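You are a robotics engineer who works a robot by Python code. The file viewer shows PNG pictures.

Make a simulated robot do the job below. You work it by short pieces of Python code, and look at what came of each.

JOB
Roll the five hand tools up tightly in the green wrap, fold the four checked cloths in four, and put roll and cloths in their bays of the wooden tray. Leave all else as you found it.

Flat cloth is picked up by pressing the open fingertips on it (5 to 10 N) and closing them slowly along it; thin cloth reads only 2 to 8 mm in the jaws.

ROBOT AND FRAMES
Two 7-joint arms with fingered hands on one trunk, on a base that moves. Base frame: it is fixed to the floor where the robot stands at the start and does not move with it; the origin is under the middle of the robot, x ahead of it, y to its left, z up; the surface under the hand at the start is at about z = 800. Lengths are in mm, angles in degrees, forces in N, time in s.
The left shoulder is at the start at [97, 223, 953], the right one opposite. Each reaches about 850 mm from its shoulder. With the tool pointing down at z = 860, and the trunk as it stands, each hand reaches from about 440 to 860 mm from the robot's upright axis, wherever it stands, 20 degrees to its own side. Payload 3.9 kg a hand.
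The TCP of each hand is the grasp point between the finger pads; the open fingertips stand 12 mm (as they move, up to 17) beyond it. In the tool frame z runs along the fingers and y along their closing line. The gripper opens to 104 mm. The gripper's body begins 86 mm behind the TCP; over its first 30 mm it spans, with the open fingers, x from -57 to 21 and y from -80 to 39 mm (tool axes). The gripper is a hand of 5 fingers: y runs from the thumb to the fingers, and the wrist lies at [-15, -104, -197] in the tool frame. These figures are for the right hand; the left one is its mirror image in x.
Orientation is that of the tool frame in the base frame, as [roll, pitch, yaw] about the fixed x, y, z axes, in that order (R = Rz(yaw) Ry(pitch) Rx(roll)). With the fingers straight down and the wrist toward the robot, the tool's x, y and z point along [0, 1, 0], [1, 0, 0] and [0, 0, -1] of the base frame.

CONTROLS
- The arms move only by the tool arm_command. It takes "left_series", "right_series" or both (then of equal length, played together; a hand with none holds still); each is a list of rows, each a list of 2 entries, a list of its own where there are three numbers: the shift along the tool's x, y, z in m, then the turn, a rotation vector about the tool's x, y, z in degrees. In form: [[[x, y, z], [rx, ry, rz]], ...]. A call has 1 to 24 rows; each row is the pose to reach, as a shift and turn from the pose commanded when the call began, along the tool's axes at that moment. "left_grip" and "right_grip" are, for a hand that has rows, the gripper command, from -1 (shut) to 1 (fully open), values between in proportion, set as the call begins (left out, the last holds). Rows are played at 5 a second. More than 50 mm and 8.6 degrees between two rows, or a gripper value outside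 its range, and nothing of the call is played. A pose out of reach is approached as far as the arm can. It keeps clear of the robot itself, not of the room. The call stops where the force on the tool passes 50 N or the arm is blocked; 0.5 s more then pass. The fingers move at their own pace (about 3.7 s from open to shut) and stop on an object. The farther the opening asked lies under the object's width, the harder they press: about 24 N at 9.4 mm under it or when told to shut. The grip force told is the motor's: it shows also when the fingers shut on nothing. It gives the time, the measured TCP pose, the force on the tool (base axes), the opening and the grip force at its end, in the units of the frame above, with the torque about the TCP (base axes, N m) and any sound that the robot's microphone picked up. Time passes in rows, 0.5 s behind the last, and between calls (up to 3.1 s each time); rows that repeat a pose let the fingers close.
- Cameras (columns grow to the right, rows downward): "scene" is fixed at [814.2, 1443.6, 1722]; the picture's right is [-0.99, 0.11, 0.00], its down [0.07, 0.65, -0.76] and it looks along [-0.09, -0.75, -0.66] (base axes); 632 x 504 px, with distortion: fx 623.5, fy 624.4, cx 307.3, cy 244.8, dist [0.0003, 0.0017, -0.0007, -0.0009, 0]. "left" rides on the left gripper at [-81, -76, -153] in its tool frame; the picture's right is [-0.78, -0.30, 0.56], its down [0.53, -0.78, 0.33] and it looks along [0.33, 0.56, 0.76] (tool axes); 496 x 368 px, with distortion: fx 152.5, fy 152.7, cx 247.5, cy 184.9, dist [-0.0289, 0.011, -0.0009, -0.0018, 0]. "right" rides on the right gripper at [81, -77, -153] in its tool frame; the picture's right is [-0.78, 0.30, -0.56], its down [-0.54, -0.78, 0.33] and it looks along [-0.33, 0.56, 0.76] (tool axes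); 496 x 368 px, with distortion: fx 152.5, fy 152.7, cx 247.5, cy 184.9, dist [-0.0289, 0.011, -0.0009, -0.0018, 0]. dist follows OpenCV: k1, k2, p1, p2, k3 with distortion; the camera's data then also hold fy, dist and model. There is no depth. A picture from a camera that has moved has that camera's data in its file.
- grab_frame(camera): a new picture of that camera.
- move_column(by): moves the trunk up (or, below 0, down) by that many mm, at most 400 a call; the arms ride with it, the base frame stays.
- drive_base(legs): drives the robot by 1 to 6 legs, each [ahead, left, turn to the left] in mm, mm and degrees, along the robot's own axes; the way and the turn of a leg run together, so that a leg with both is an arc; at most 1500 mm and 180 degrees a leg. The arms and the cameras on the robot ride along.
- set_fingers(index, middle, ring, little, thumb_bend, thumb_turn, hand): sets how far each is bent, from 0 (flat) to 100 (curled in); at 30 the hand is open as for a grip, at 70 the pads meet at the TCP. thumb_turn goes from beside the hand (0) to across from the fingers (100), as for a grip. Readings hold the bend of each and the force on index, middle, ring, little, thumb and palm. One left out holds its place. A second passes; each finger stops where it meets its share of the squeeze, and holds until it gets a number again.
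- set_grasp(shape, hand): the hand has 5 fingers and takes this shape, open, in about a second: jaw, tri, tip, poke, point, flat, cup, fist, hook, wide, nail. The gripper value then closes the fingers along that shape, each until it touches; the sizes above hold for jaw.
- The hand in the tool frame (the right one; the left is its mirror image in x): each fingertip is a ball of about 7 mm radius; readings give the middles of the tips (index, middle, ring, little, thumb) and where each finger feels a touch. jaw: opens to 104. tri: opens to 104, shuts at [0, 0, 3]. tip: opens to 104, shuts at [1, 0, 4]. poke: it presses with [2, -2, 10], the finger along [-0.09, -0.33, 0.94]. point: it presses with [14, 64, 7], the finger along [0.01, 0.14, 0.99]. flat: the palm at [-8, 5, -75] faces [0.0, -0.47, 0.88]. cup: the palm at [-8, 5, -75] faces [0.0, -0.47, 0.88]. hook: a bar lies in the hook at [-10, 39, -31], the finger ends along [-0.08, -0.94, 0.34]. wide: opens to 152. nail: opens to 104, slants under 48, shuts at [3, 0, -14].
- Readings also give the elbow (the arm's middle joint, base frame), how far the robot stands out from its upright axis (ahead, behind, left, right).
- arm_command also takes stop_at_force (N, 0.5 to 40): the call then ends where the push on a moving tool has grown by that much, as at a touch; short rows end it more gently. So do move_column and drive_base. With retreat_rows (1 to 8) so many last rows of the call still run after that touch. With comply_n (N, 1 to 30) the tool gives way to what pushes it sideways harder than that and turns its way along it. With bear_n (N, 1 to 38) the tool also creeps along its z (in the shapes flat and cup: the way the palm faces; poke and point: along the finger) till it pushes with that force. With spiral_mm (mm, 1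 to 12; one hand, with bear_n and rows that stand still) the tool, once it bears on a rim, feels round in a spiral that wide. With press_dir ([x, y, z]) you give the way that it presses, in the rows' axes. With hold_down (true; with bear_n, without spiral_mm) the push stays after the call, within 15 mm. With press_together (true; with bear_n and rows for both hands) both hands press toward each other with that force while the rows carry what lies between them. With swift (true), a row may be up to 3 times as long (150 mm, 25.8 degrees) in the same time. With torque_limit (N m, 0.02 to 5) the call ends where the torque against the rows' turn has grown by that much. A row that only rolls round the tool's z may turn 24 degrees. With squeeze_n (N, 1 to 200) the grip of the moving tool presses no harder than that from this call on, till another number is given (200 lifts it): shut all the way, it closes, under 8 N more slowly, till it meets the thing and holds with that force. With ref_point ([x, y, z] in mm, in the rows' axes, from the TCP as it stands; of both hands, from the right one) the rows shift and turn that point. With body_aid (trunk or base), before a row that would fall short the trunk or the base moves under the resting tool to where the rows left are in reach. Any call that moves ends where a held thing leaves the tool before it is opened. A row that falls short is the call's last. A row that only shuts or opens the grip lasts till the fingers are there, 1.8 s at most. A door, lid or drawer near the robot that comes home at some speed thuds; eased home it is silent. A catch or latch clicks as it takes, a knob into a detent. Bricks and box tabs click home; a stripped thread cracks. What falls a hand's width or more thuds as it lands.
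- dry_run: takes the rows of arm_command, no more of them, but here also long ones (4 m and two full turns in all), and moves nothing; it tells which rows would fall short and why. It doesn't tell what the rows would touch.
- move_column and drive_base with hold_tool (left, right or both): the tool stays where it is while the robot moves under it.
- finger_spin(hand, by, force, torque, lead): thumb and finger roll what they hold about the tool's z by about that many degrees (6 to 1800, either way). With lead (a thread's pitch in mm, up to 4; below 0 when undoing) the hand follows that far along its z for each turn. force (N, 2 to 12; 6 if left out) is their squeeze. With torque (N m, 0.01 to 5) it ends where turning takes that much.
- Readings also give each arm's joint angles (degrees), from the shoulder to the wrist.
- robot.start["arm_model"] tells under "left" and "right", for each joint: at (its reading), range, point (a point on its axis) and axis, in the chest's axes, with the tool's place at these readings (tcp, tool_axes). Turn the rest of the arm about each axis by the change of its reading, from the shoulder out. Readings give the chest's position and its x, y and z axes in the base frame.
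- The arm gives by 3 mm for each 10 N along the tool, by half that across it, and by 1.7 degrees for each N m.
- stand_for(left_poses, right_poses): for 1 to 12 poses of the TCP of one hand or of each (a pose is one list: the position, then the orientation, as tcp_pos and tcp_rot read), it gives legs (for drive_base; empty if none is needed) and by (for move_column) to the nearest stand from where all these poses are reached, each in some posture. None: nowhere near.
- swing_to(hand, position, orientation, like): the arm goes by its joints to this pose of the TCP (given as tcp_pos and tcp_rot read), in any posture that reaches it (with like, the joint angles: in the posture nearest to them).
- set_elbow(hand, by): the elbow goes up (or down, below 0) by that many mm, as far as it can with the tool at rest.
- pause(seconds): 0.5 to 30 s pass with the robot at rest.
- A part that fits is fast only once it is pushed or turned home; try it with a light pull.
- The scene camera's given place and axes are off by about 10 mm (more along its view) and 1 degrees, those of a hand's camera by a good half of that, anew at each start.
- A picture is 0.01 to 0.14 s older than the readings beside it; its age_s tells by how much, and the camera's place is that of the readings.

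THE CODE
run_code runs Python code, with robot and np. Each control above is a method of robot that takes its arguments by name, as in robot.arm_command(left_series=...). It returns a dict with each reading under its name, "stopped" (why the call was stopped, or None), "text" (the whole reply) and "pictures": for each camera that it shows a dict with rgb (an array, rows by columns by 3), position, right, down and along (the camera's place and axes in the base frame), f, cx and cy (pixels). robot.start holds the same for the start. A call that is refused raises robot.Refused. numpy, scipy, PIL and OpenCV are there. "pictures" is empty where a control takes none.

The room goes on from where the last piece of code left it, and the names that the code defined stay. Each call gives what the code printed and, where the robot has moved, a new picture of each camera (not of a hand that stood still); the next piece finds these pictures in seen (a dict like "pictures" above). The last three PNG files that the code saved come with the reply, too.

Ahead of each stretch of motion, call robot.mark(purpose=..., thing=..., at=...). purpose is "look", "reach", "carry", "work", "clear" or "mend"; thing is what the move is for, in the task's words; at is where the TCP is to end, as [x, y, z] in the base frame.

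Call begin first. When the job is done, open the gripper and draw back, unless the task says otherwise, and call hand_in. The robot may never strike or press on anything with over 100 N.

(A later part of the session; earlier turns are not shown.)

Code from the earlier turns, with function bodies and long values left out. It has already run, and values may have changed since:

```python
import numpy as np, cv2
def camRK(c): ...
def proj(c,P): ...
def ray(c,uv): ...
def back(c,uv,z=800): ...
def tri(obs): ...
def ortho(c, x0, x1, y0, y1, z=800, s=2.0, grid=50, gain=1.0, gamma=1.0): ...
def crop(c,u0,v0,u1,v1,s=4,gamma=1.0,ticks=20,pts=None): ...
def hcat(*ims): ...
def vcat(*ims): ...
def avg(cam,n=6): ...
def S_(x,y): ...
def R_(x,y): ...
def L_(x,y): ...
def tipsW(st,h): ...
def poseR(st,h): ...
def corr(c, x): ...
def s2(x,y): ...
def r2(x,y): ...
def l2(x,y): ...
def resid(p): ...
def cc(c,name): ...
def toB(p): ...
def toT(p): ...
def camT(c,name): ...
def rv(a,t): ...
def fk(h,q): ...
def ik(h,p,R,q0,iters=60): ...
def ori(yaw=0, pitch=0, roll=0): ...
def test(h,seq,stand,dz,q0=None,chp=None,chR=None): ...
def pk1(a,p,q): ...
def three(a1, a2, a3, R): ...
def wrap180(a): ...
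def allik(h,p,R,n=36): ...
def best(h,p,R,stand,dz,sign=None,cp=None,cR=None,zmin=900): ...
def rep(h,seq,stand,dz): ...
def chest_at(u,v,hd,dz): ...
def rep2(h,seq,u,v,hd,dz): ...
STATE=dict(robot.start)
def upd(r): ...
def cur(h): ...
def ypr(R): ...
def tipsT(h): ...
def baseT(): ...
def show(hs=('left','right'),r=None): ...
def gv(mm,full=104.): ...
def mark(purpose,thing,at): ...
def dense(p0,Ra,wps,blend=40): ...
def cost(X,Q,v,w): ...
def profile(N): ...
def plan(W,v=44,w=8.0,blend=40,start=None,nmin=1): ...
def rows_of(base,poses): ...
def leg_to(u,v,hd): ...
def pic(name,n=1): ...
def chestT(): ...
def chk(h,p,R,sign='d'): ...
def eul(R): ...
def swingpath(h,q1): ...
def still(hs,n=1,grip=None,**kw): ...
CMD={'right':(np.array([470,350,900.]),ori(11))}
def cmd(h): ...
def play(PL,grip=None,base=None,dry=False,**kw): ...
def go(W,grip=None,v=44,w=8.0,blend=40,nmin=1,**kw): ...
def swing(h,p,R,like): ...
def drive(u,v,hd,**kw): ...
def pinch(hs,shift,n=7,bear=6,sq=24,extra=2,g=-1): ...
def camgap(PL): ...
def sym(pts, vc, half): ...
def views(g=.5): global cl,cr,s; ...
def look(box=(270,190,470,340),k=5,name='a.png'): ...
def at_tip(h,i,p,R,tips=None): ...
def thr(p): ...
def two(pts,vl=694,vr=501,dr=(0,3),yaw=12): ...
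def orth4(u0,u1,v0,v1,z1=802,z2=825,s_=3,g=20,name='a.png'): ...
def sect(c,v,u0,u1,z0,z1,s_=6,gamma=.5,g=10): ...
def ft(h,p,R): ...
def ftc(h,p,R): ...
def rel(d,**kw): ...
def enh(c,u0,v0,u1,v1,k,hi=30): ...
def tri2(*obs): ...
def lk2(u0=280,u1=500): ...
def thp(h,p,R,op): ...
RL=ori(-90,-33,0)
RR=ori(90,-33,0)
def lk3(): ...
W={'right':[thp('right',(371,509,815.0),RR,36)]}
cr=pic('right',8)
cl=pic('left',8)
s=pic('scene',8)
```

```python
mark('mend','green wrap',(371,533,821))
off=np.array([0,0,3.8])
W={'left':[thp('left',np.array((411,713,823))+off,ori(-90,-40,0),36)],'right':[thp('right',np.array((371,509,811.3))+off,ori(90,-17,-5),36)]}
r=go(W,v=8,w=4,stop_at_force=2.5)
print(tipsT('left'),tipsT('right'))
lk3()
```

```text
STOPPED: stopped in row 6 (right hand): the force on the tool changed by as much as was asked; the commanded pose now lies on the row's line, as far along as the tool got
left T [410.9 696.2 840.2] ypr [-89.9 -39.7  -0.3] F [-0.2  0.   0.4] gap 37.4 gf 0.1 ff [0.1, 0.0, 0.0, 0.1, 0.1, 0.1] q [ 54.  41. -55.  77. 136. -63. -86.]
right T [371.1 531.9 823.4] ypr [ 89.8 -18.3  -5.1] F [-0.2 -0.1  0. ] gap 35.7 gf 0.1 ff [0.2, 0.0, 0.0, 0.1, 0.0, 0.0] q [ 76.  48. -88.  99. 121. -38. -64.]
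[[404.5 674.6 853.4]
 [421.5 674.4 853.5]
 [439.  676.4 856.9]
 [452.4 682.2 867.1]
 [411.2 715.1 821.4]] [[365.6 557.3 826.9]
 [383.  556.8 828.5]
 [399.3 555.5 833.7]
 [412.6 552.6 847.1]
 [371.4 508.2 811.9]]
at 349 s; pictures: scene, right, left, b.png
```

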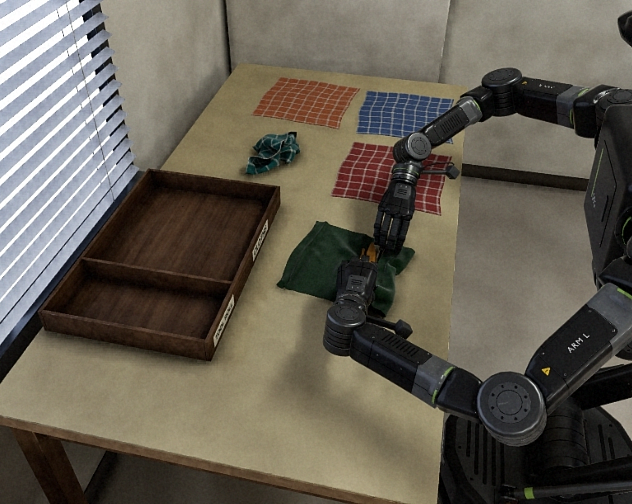

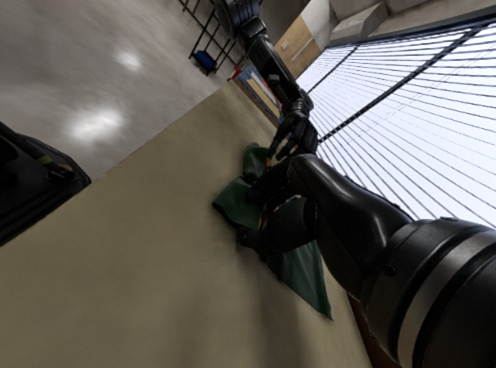

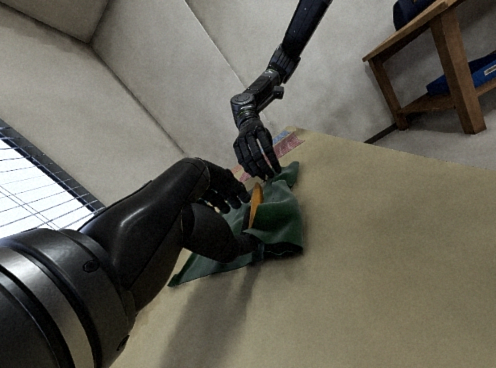

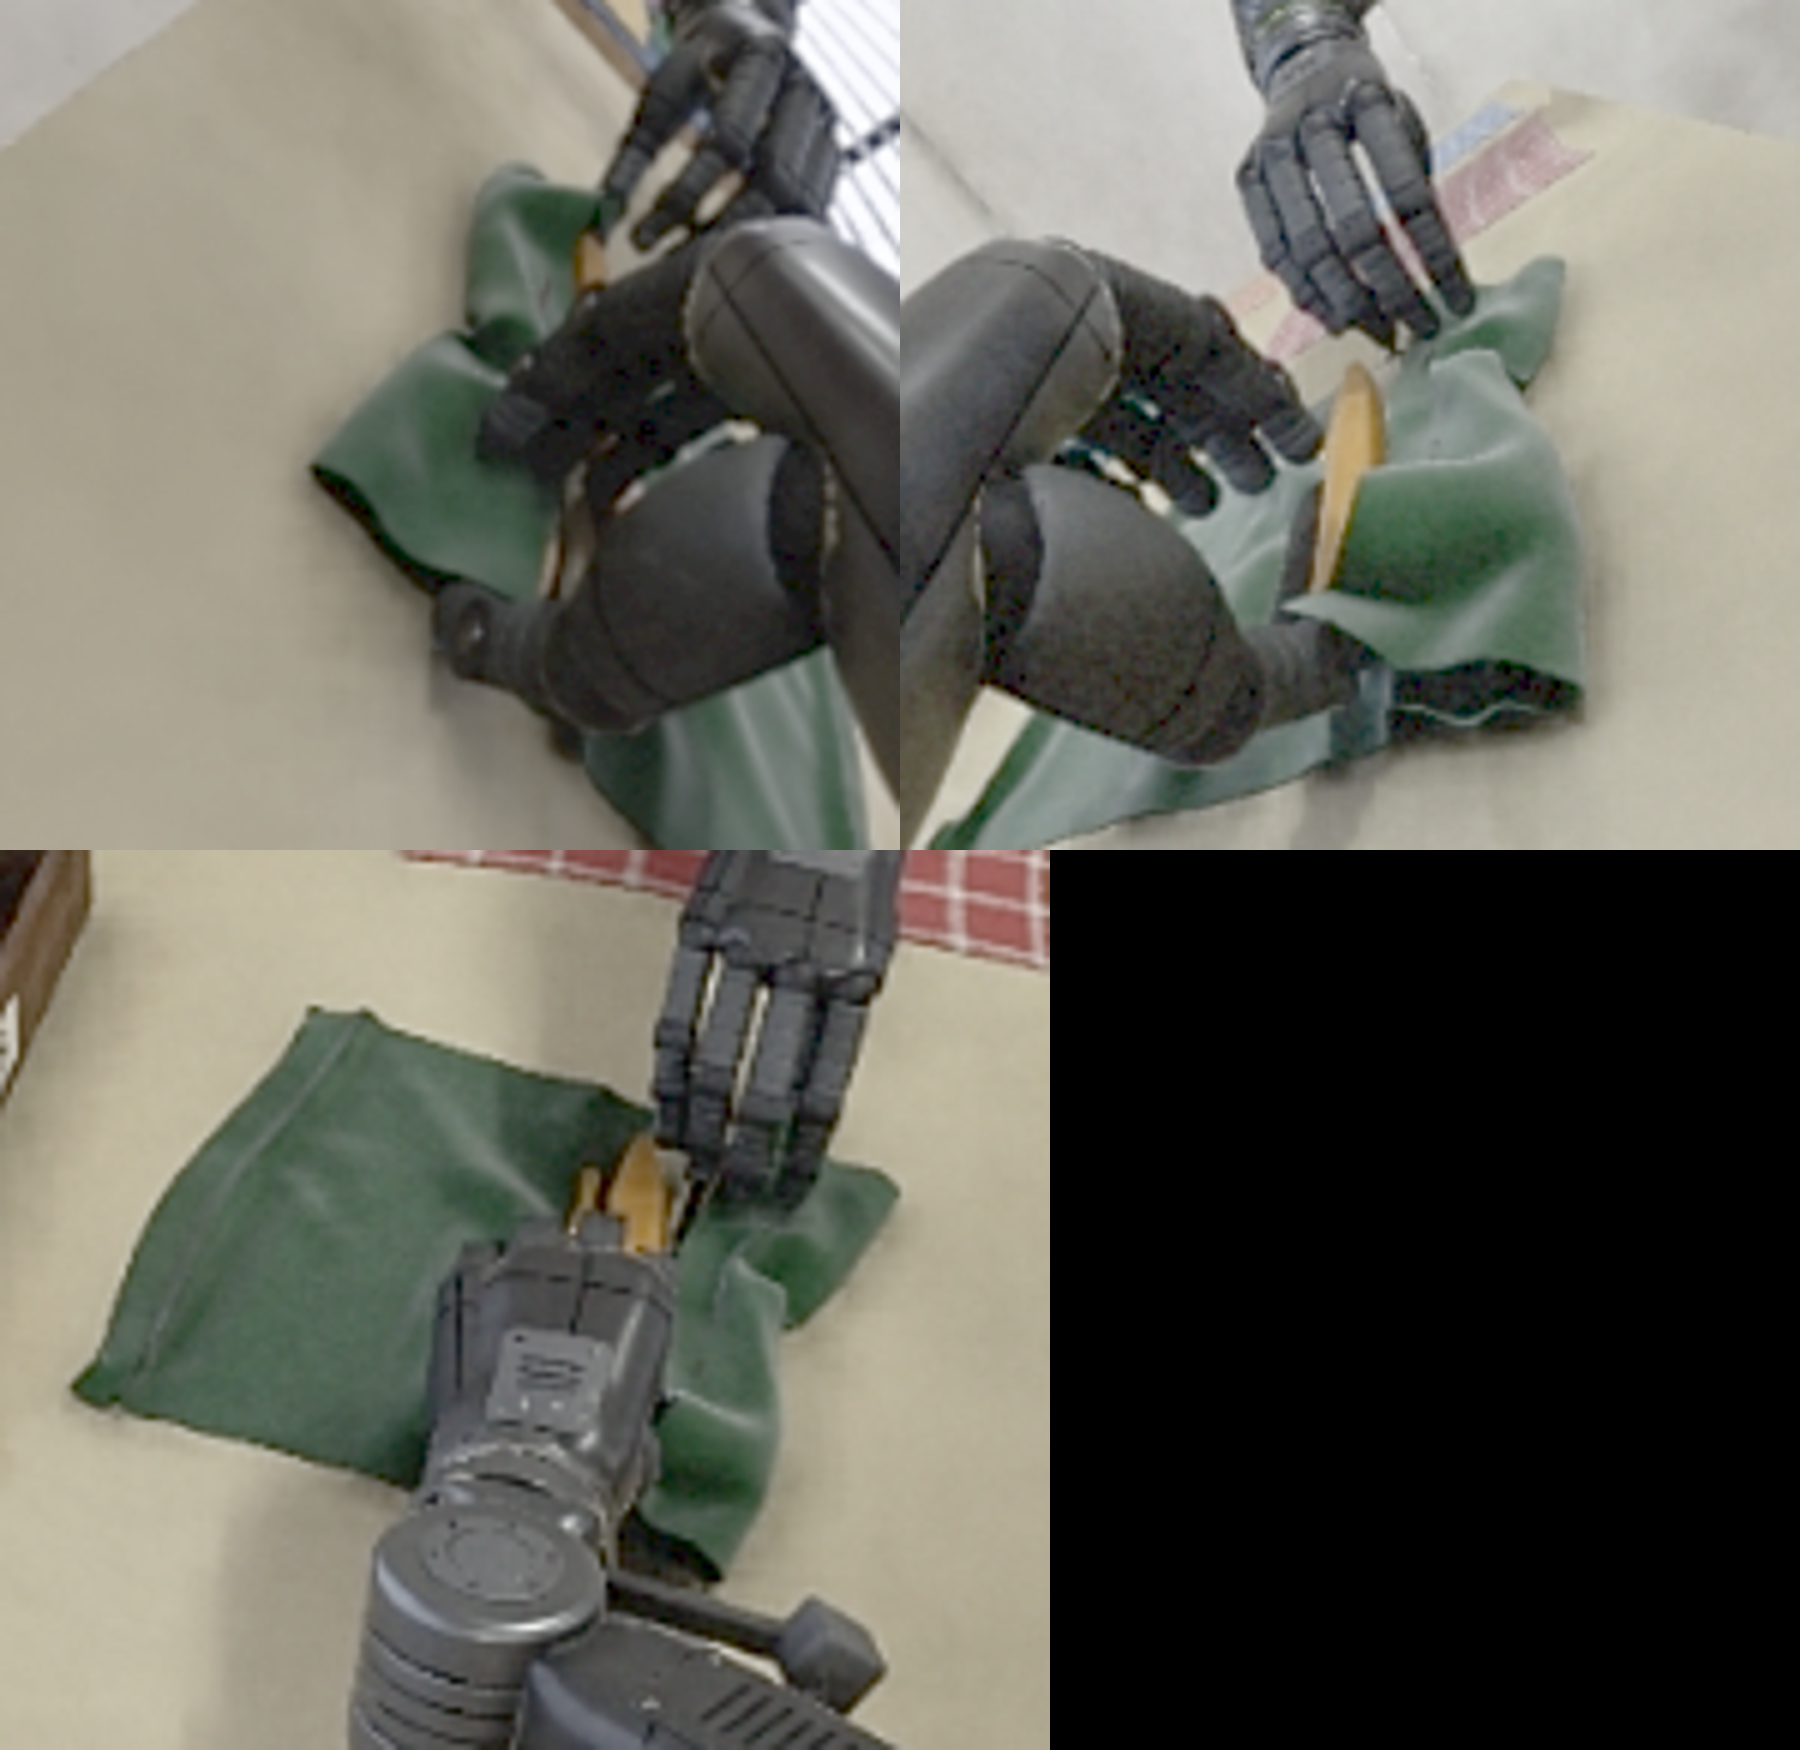

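```python
cr=pic('right',8); cl=pic('left',8); s=pic('scene',8)
vcat(hcat(crop(cr,205,160,290,260,s=9,gamma=.3,ticks=10),crop(cl,225,150,310,250,s=9,gamma=.35,ticks=10)),
 hcat(crop(s,350,228,420,290,s=12,gamma=.4,ticks=10),ortho(s,320,460,490,640,z=820,s=5,grid=10,gamma=.45))).save('a.png')
```

```text
at 349 s; pictures: a.png
```

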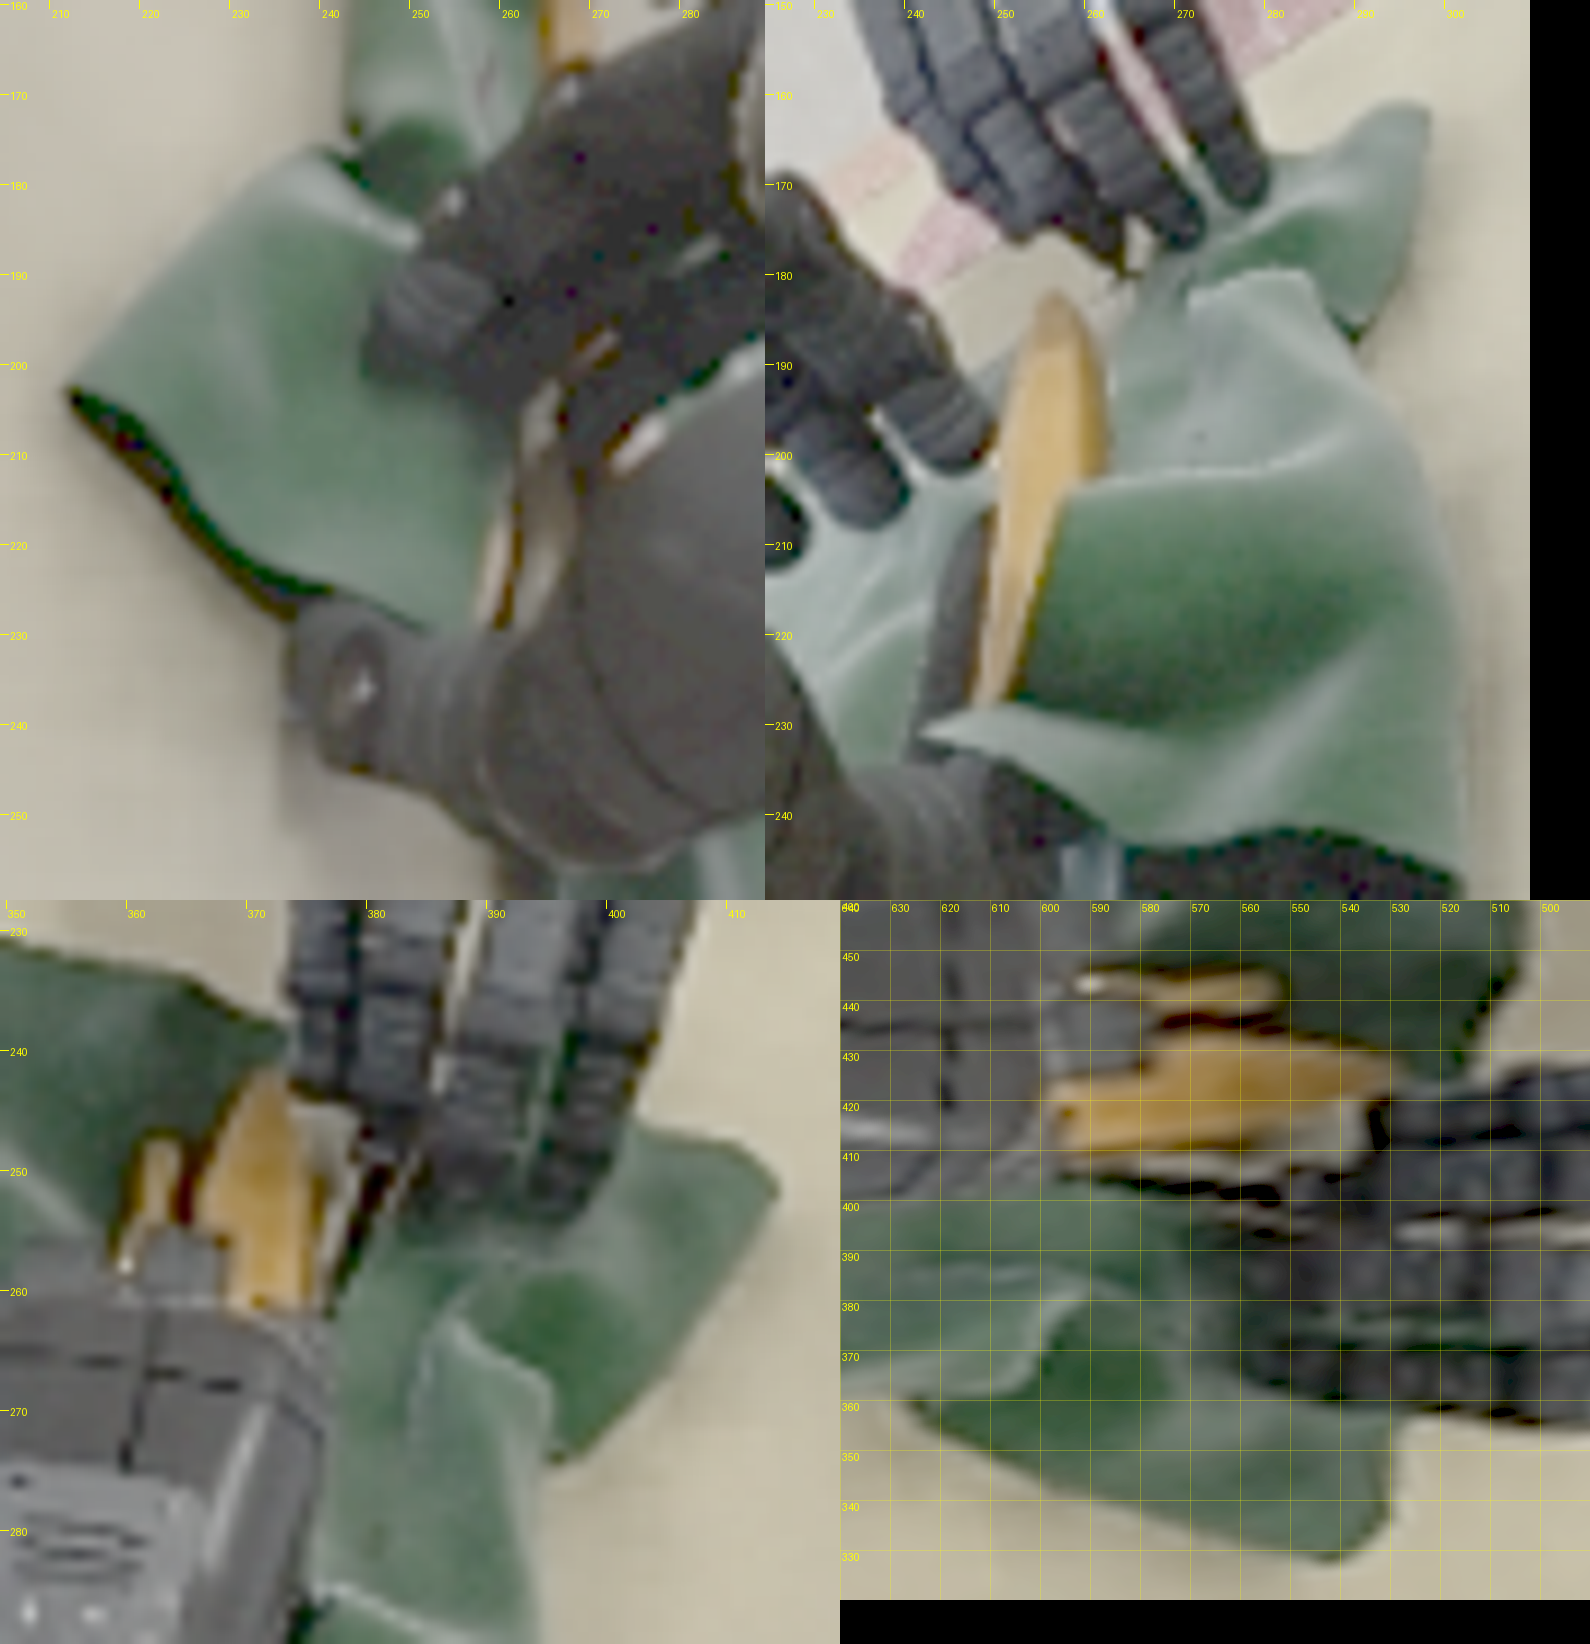

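```python
from scipy.optimize import brentq
CMD.clear()
thR=tipsT('right')[4]; thL=tipsT('left')[4]
PLr=[];PLl=[]
for i in range(1,11):
    op=max(36-5.6*i,-4)
    tT=np.array([0.3,-(op/2+8),3.0]); tM=np.array([-11.6,op/2+7.7,4.2])
    zt=811.6
    f=lambda p:(ori(90,p,-4)@(tM-tT))[2]+zt-827.0
    try: p=brentq(f,-34,0)
    except Exception: p=-34; zt=827.0-(ori(90,p,-4)@(tM-tT))[2]
    R=ori(90,p,-4); PLr.append((np.array([374,509,zt])-R@tT,R))
    R=ori(-90,-40,0); tT=np.array([-0.3,-(op/2+9),3.0]); PLl.append((thL+np.array([0,-1,1.5])-R@tT,R))
    print(op,round(p,1),round(zt,1))
r=play({'left':PLl,'right':PLr},grip={'left':-1,'right':-1},squeeze_n=20)
print(STATE['left_fingertips'],STATE['right_fingertips'])
print(tipsT('left')[[0,1,4]],tipsT('right')[[0,1,4]])
lk3()
```

```text
30.4 -20.0 811.6
24.8 -22.9 811.6
19.200000000000003 -26.8 811.6
13.600000000000001 -32.4 811.6
8.0 -34 814.1
2.4000000000000057 -34 817.2
-3.1999999999999957 -34 820.3
-4 -34 820.8
-4 -34 820.8
-4 -34 820.8
left T [412.  710.3 830.1] ypr [-89.9 -39.7  -0.3] F [-0.6 -0.7  0.6] gap 0.0 gf 19.7 ff [0.1, 0.1, 0.1, 0.0, 0.0, 0.0] q [ 53.  41. -54.  74. 137. -65. -88.]
right T [373.9 512.4 828.4] ypr [ 90.3 -33.8  -4. ] F [-1.3  0.6  2.7] gap 0.0 gf 4.6 ff [0.0, 2.3, 0.0, 0.0, 0.0, 0.0] q [ 60.  50. -73.  92. 140. -46. -88.]
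[[-4.5, 5.9, 4.4], [10.3, -1.6, 3.9], [27.9, -1.2, 1.2], [42.7, 1.5, -12.3], [1.4, -5.8, 3.9]] [[7.0, 0.2, 3.1], [-9.6, -0.1, 4.4], [-27.3, -0.8, 0.5], [-42.6, 1.5, -11.9], [0.6, -11.6, 2.0]]
[[407.5 702.9 830.5]
 [422.3 709.  826. ]
 [413.4 712.2 823.4]] [[367.1 514.5 825.5]
 [383.7 514.5 825.3]
 [373.4 503.9 820.2]]
at 352 s; pictures: scene, right, left, b.png
```

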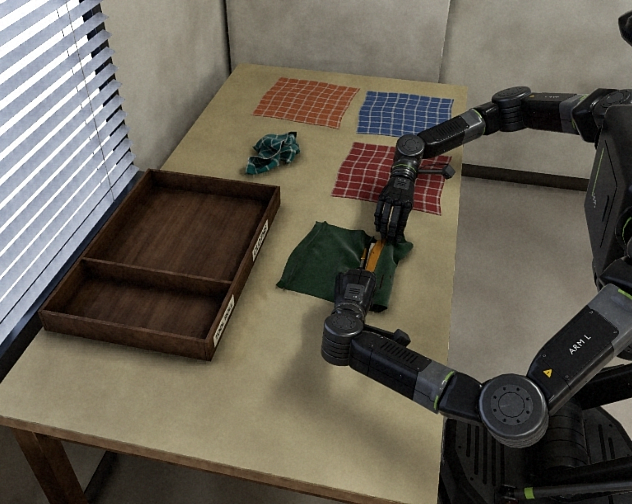

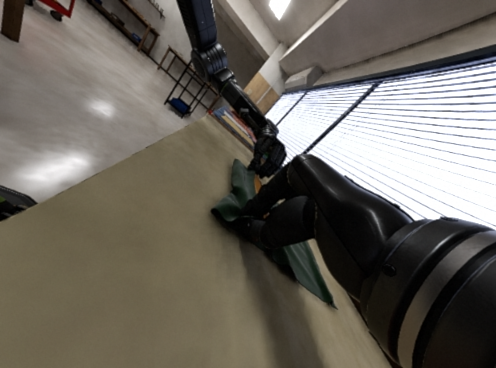

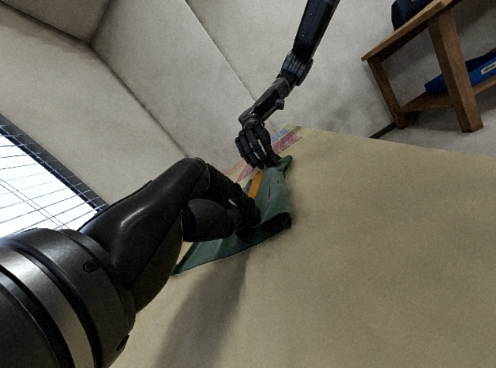

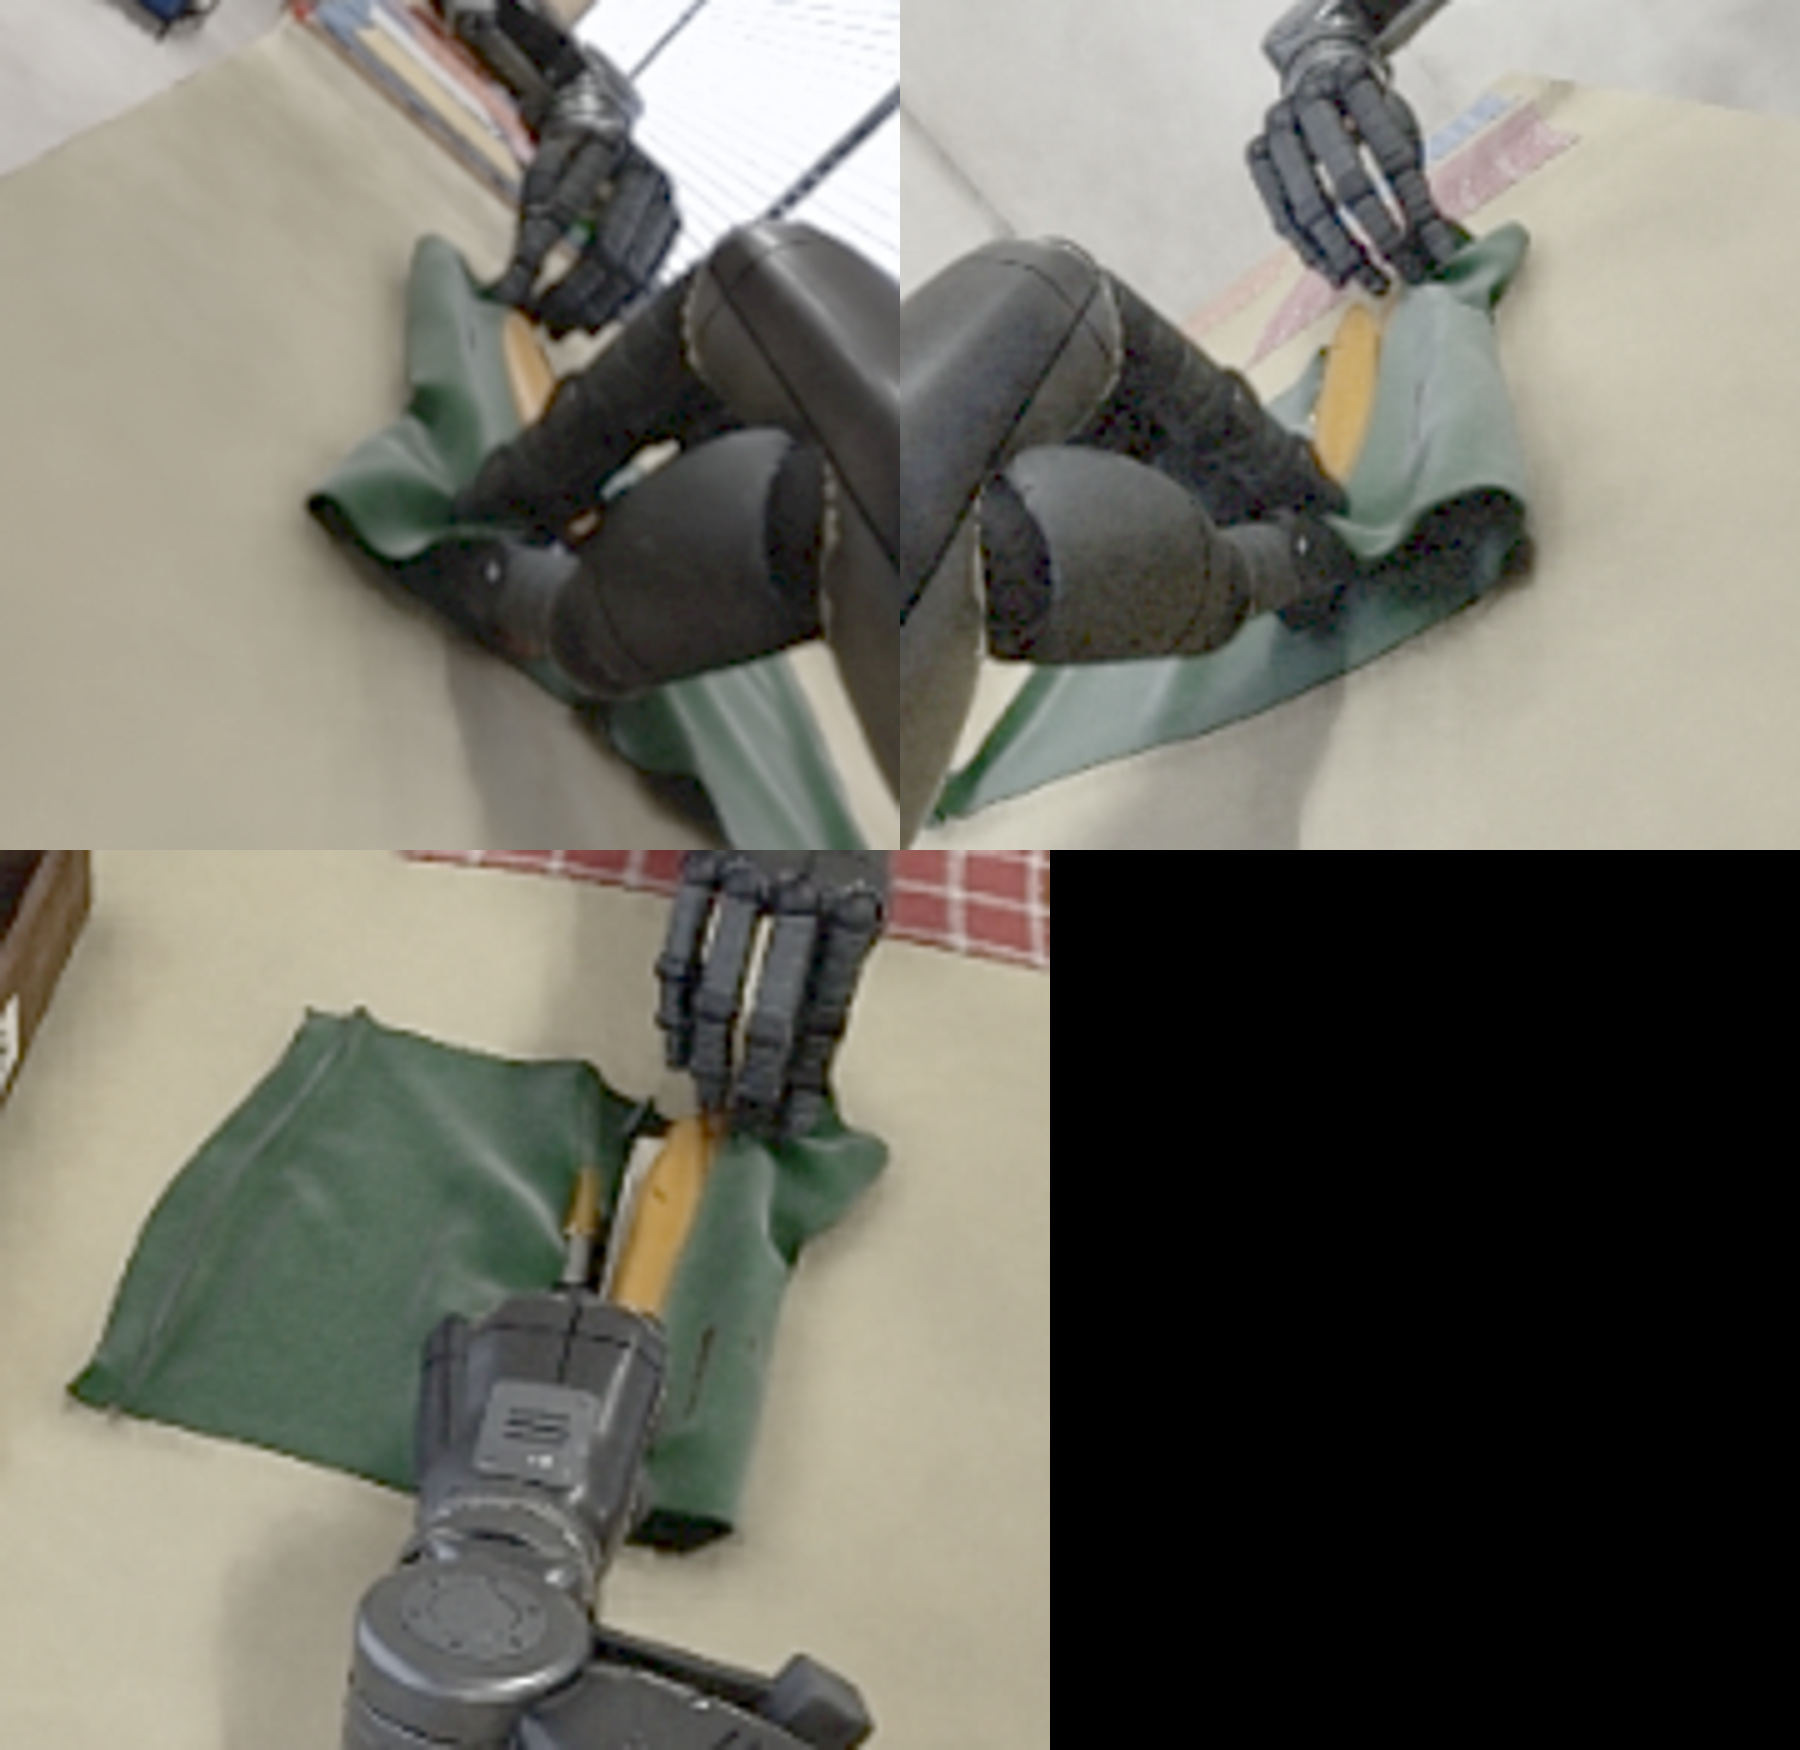

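```python
mark('mend','green wrap',(375,497,858))
r=go({'right':[((374,511,836),cmd('right')[1])]},grip={'right':-1},nmin=3,squeeze_n=22)
print(STATE['right_fingertips'])
W={'left':[((400,716,862),ori(-92,-30,0))],'right':[((372,500,862),ori(86,-30,0))]}
r=go(W,v=10,stop_at_force=5)
print(STATE['left_fingertips'],STATE['right_fingertips'])
lk3()
```

```text
right T [374.  510.7 836.3] ypr [ 90.1 -33.7  -3.8] F [-0.2  0.3 -1.1] gap 0.0 gf 10.1 ff [0.0, 0.0, 0.0, 0.0, 0.0, 0.1] q [ 61.  51. -72.  93. 140. -46. -86.]
[[5.2, 0.1, 3.9], [-11.1, -1.2, 2.4], [-27.3, -0.8, 0.5], [-42.6, 1.5, -11.9], [-0.8, -11.8, 1.6]]
left T [400.9 716.  861.6] ypr [-91.7 -29.9  -0.2] F [-0.3 -0.9  0.3] gap 0.0 gf 19.7 ff [0.0, 0.0, 0.0, 0.0, 0.0, 0.0] q [ 60.  45. -58.  83. 129. -64. -76.]
right T [372.2 500.3 861.8] ypr [ 86.4 -29.7  -0.2] F [-0.4  1.6 -1.1] gap 0.0 gf 9.8 ff [0.1, 0.1, 0.0, 0.1, 0.0, 0.1] q [ 68.  54. -77.  97. 137. -45. -76.]
[[-6.6, -2.4, 1.6], [11.1, -5.1, 1.8], [27.9, -1.2, 1.2], [42.7, 1.5, -12.3], [2.4, 15.0, -4.8]] [[6.2, -1.0, 2.9], [-11.3, -1.3, 3.6], [-27.3, -0.8, 0.5], [-42.6, 1.5, -11.9], [0.0, -11.2, 2.6]]
at 355 s; pictures: scene, right, left, b.png
```

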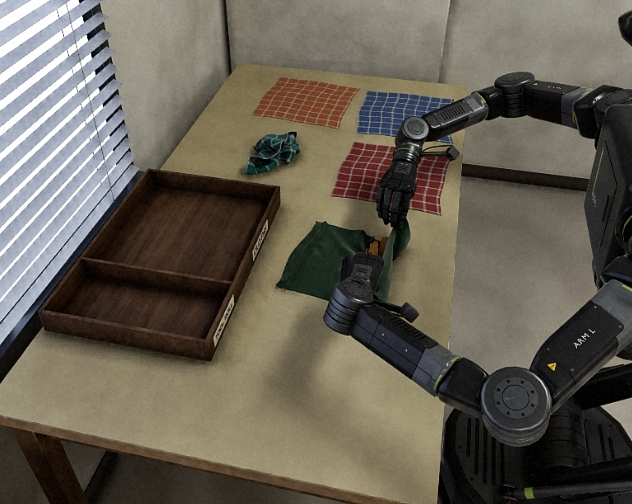

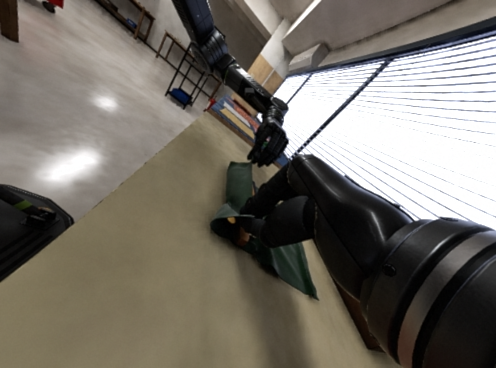

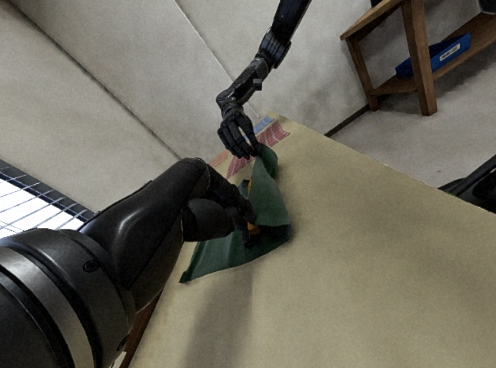

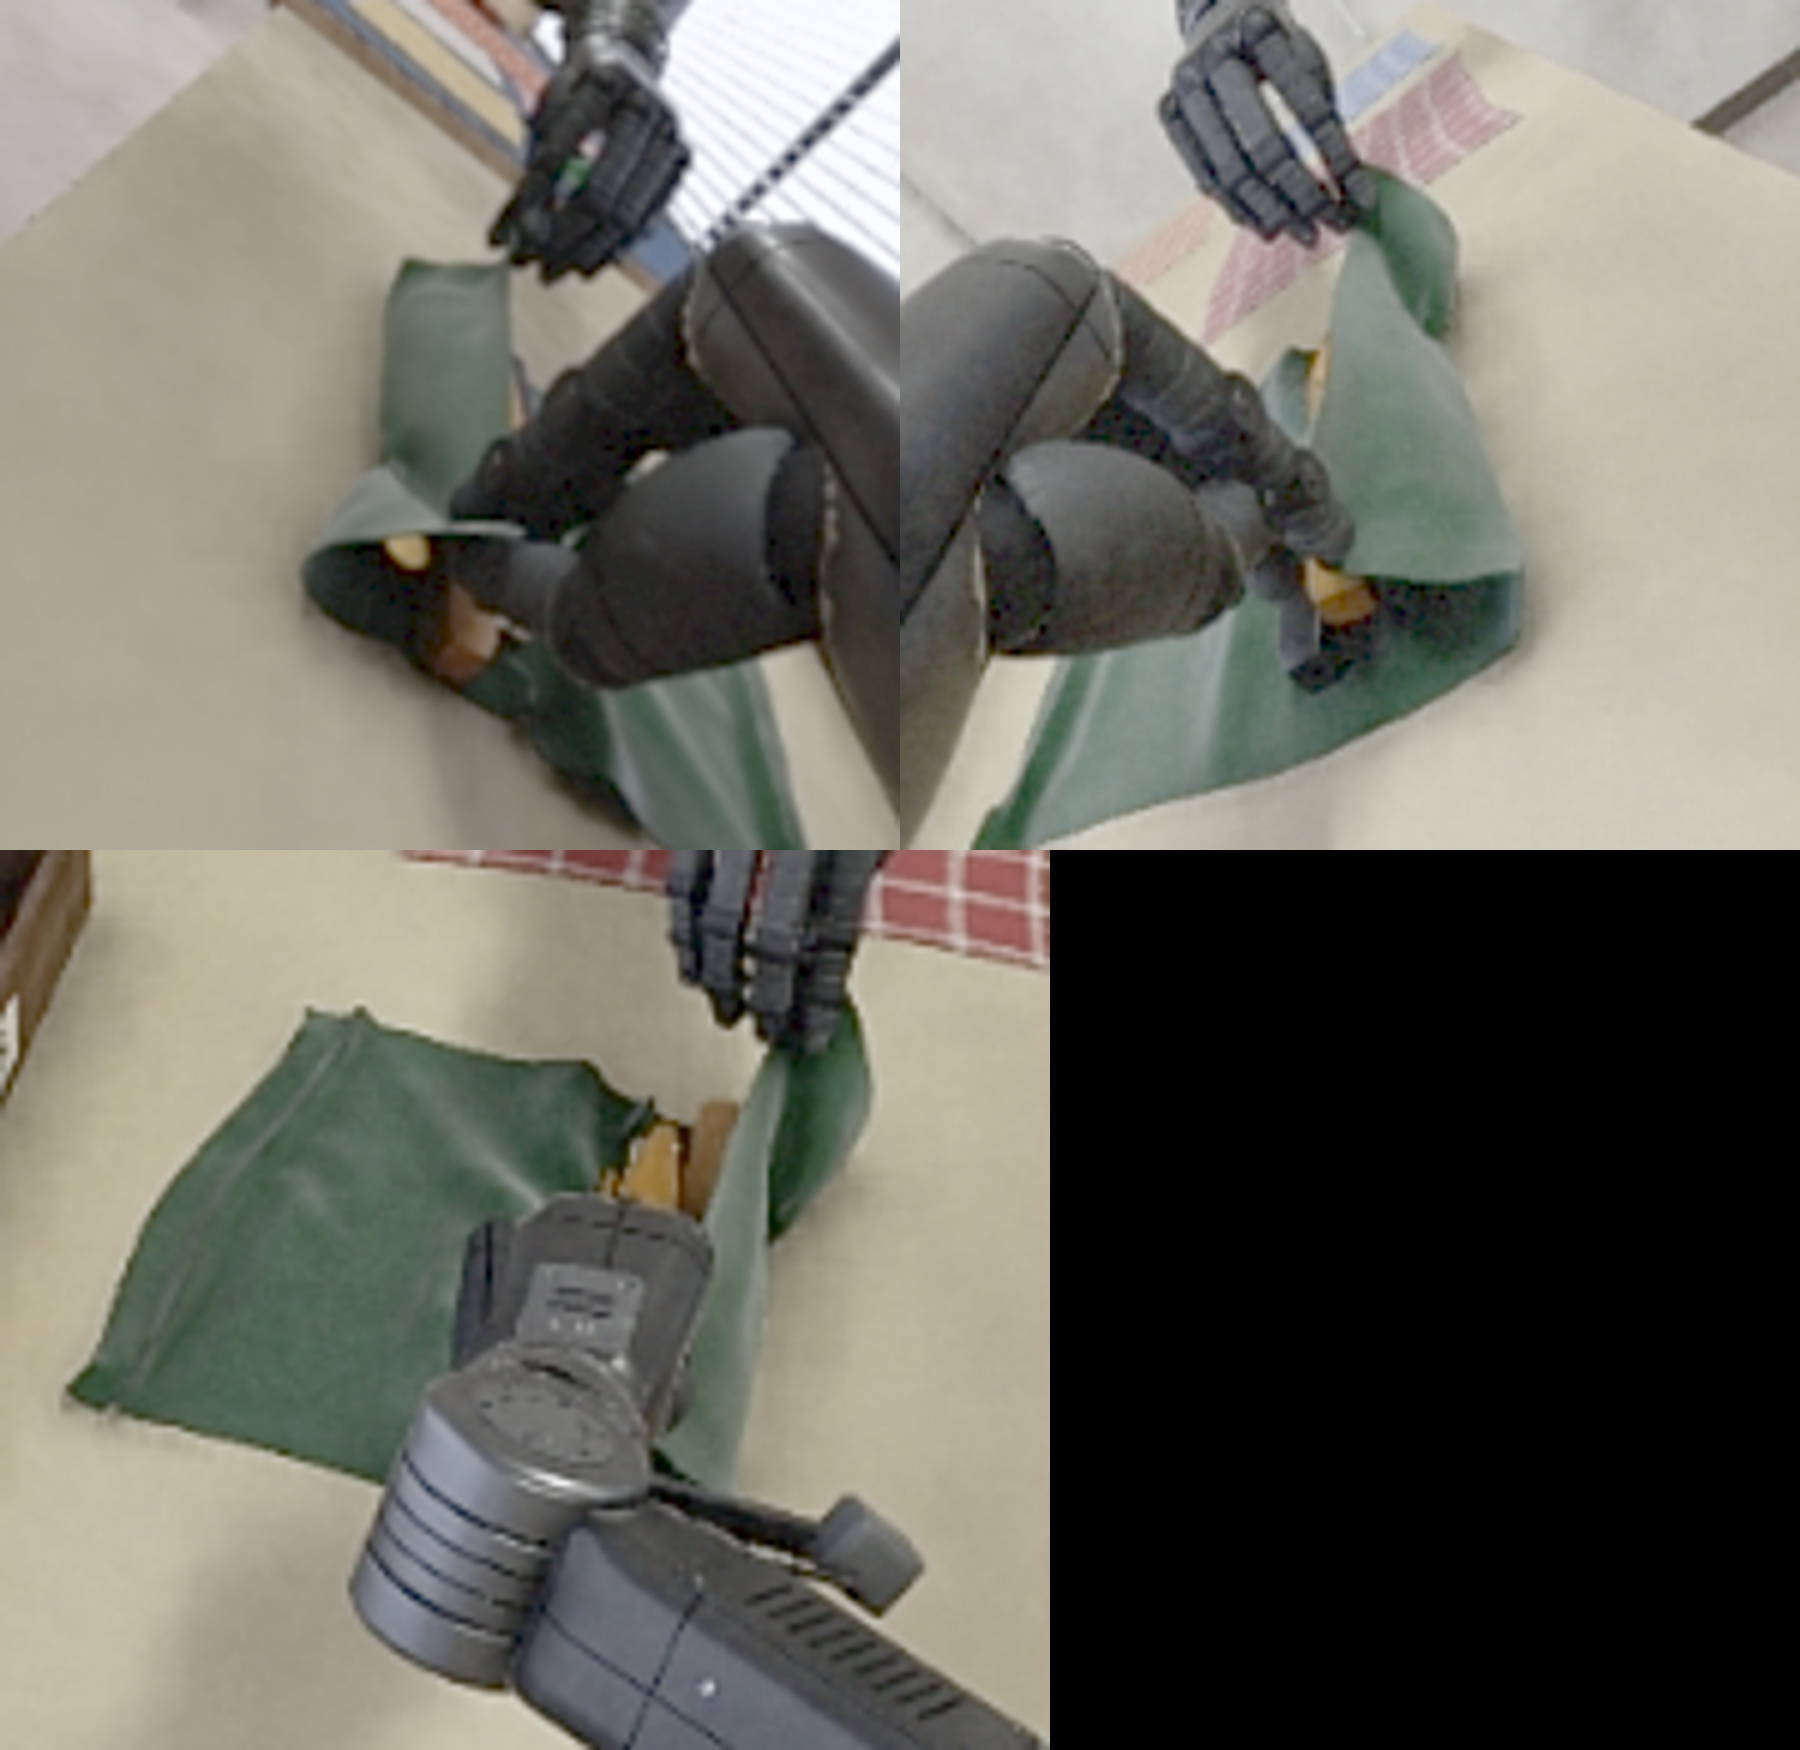

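```python
def ixp(h,p,R,op):
    tip=np.array([5.9 if h=='right' else -5.9,(op/2+7),3.8])
    return (np.array(p,float)-R@tip,R)
RH=ori(-85,20,0)
print(chk('left',*ixp('left',(388,482,813),RH,56)))
W={'left':[((412,722,892),ori(-88,-18,0)),((405,620,900),ori(-85,8,0)),ixp('left',(390,490,858),RH,56)],
   'right':[((335,500,868),ori(86,-26,0)),((298,503,843),ori(86,-22,0))]}
PL=plan(W,v=26,start={h:cmd(h) for h in W},blend=20); print(camgap(PL),len(PL['left']))
for a,b in zip(PL['left'],PL['right']): print(a[0].round(),b[0].round())
d=play(PL,dry=True)['text']; print(d[:300])
```

```text
(26, array([ 86.,   3., -89.,  71.,  87., -71., -18.]), array([ 272.,  819., 1065.]))
204.3407269094666 11
[404. 718. 872.] [367. 500. 863.]
[410. 717. 888.] [359. 500. 864.]
[410. 696. 894.] [351. 500. 865.]
[408. 671. 896.] [343. 500. 866.]
[407. 646. 898.] [334. 500. 864.]
[405. 621. 898.] [326. 501. 861.]
[402. 596. 893.] [319. 501. 857.]
[399. 572. 887.] [312. 502. 853.]
[396. 547. 880.] [305. 502. 848.]
[394. 530. 876.] [300. 503. 845.]
[393. 522. 874.] [298. 503. 843.]
dry 11 every row is in reach
left fingertips at the last pose, as now bent (base frame): [[531.0, 379.0, 872.0], [548.0, 377.0, 874.0], [564.0, 370.0, 872.0], [577.0, 359.0, 884.0], [534.0, 359.0, 873.0]]
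right fingertips at the last pose, as now bent (base frame): [[434.0, 389.0, 840.0], [450.0, 383.0, 839.0], [465.0, 376.0, 843.0], [478.0, 368.0, 855.0], [435.0, 377.0, 837.0]]
every row is in reach
left fingertips at the last pose, as now bent (base frame): [[531.0, 379.0, 872.0], [548.0, 377.0, 874.0], [564.0, 370.0, 872.0], [577.0, 359.0, 884.0], [534.0, 359.0, 873.0]]
right fingertips at the last pose, as now bent (base frame): [[434.0, 389.0, 840.0], [450.0, 383.0, 83
at 355 s; pictures: scene
```

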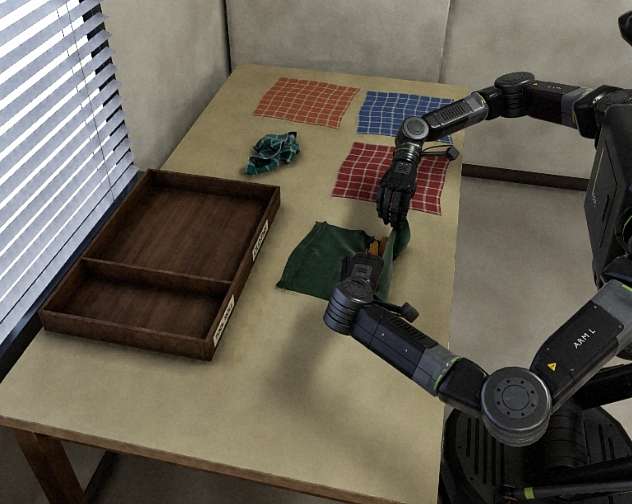

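```python
mark('mend','hand tools',(396,522,874))
r=go({'left':[((408,719,864),cmd('left')[1])],'right':[((366,500,863),cmd('right')[1])]},grip={'left':gv(56)},nmin=4)
W={'left':[((418,722,895),ori(-88,-18,0)),((420,620,900),ori(-85,8,0)),ixp('left',(395,490,858),RH,56)],
   'right':[((325,501,862),ori(86,-25,0)),((296,503,843),ori(86,-22,0))]}
r=go(W,v=26,blend=20)
print(STATE['right_fingertips'])
views()
vcat(hcat(crop(cr,130,90,330,290,s=4.5,gamma=.45,ticks=0),crop(cl,150,100,400,350,s=3.6,gamma=.4,ticks=0)),hcat(crop(s,265,195,440,345,s=5,gamma=.5,ticks=0),ortho(cl,280,500,440,760,z=815,s=2.8,grid=20,gamma=.45))).save('b.png')
```

```text
left T [408.8 719.2 864.3] ypr [-91.8 -29.9  -0.2] F [-0.4 -0.1  0.4] gap 65.5 gf 0.0 ff [0.0, 0.0, 0.0, 0.0, 0.0, 0.0] q [ 60.  44. -58.  81. 129. -66. -77.]
right T [366.  500.4 862.5] ypr [ 86.3 -29.7  -0.2] F [-0.   0.4 -1.1] gap 0.0 gf 9.4 ff [0.1, 0.0, 0.0, 0.0, 0.0, 0.1] q [ 68.  54. -77.  98. 137. -45. -76.]
left T [399.3 521.3 873.4] ypr [-84.8  20.1   0.1] F [ 0.3 -0.1 -0.2] gap 56.3 gf 0.0 ff [0.1, 0.0, 0.0, 0.1, 0.0, 0.0] q [ 91.   4. -87.  72.  90. -75. -18.]
right T [296.1 502.6 843.6] ypr [ 86.1 -22.    0.1] F [ 0.3  0.2 -0.7] gap 0.0 gf 10.2 ff [0.1, 0.0, 0.0, 0.1, 0.0, 0.1] q [ 73.  61. -87. 115. 122. -36. -61.]
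[[6.2, -1.0, 2.9], [-11.4, -2.3, 2.8], [-27.3, -0.8, 0.5], [-42.6, 1.5, -11.9], [0.0, -11.2, 2.6]]
at 360 s; pictures: scene, right, left, b.png
```

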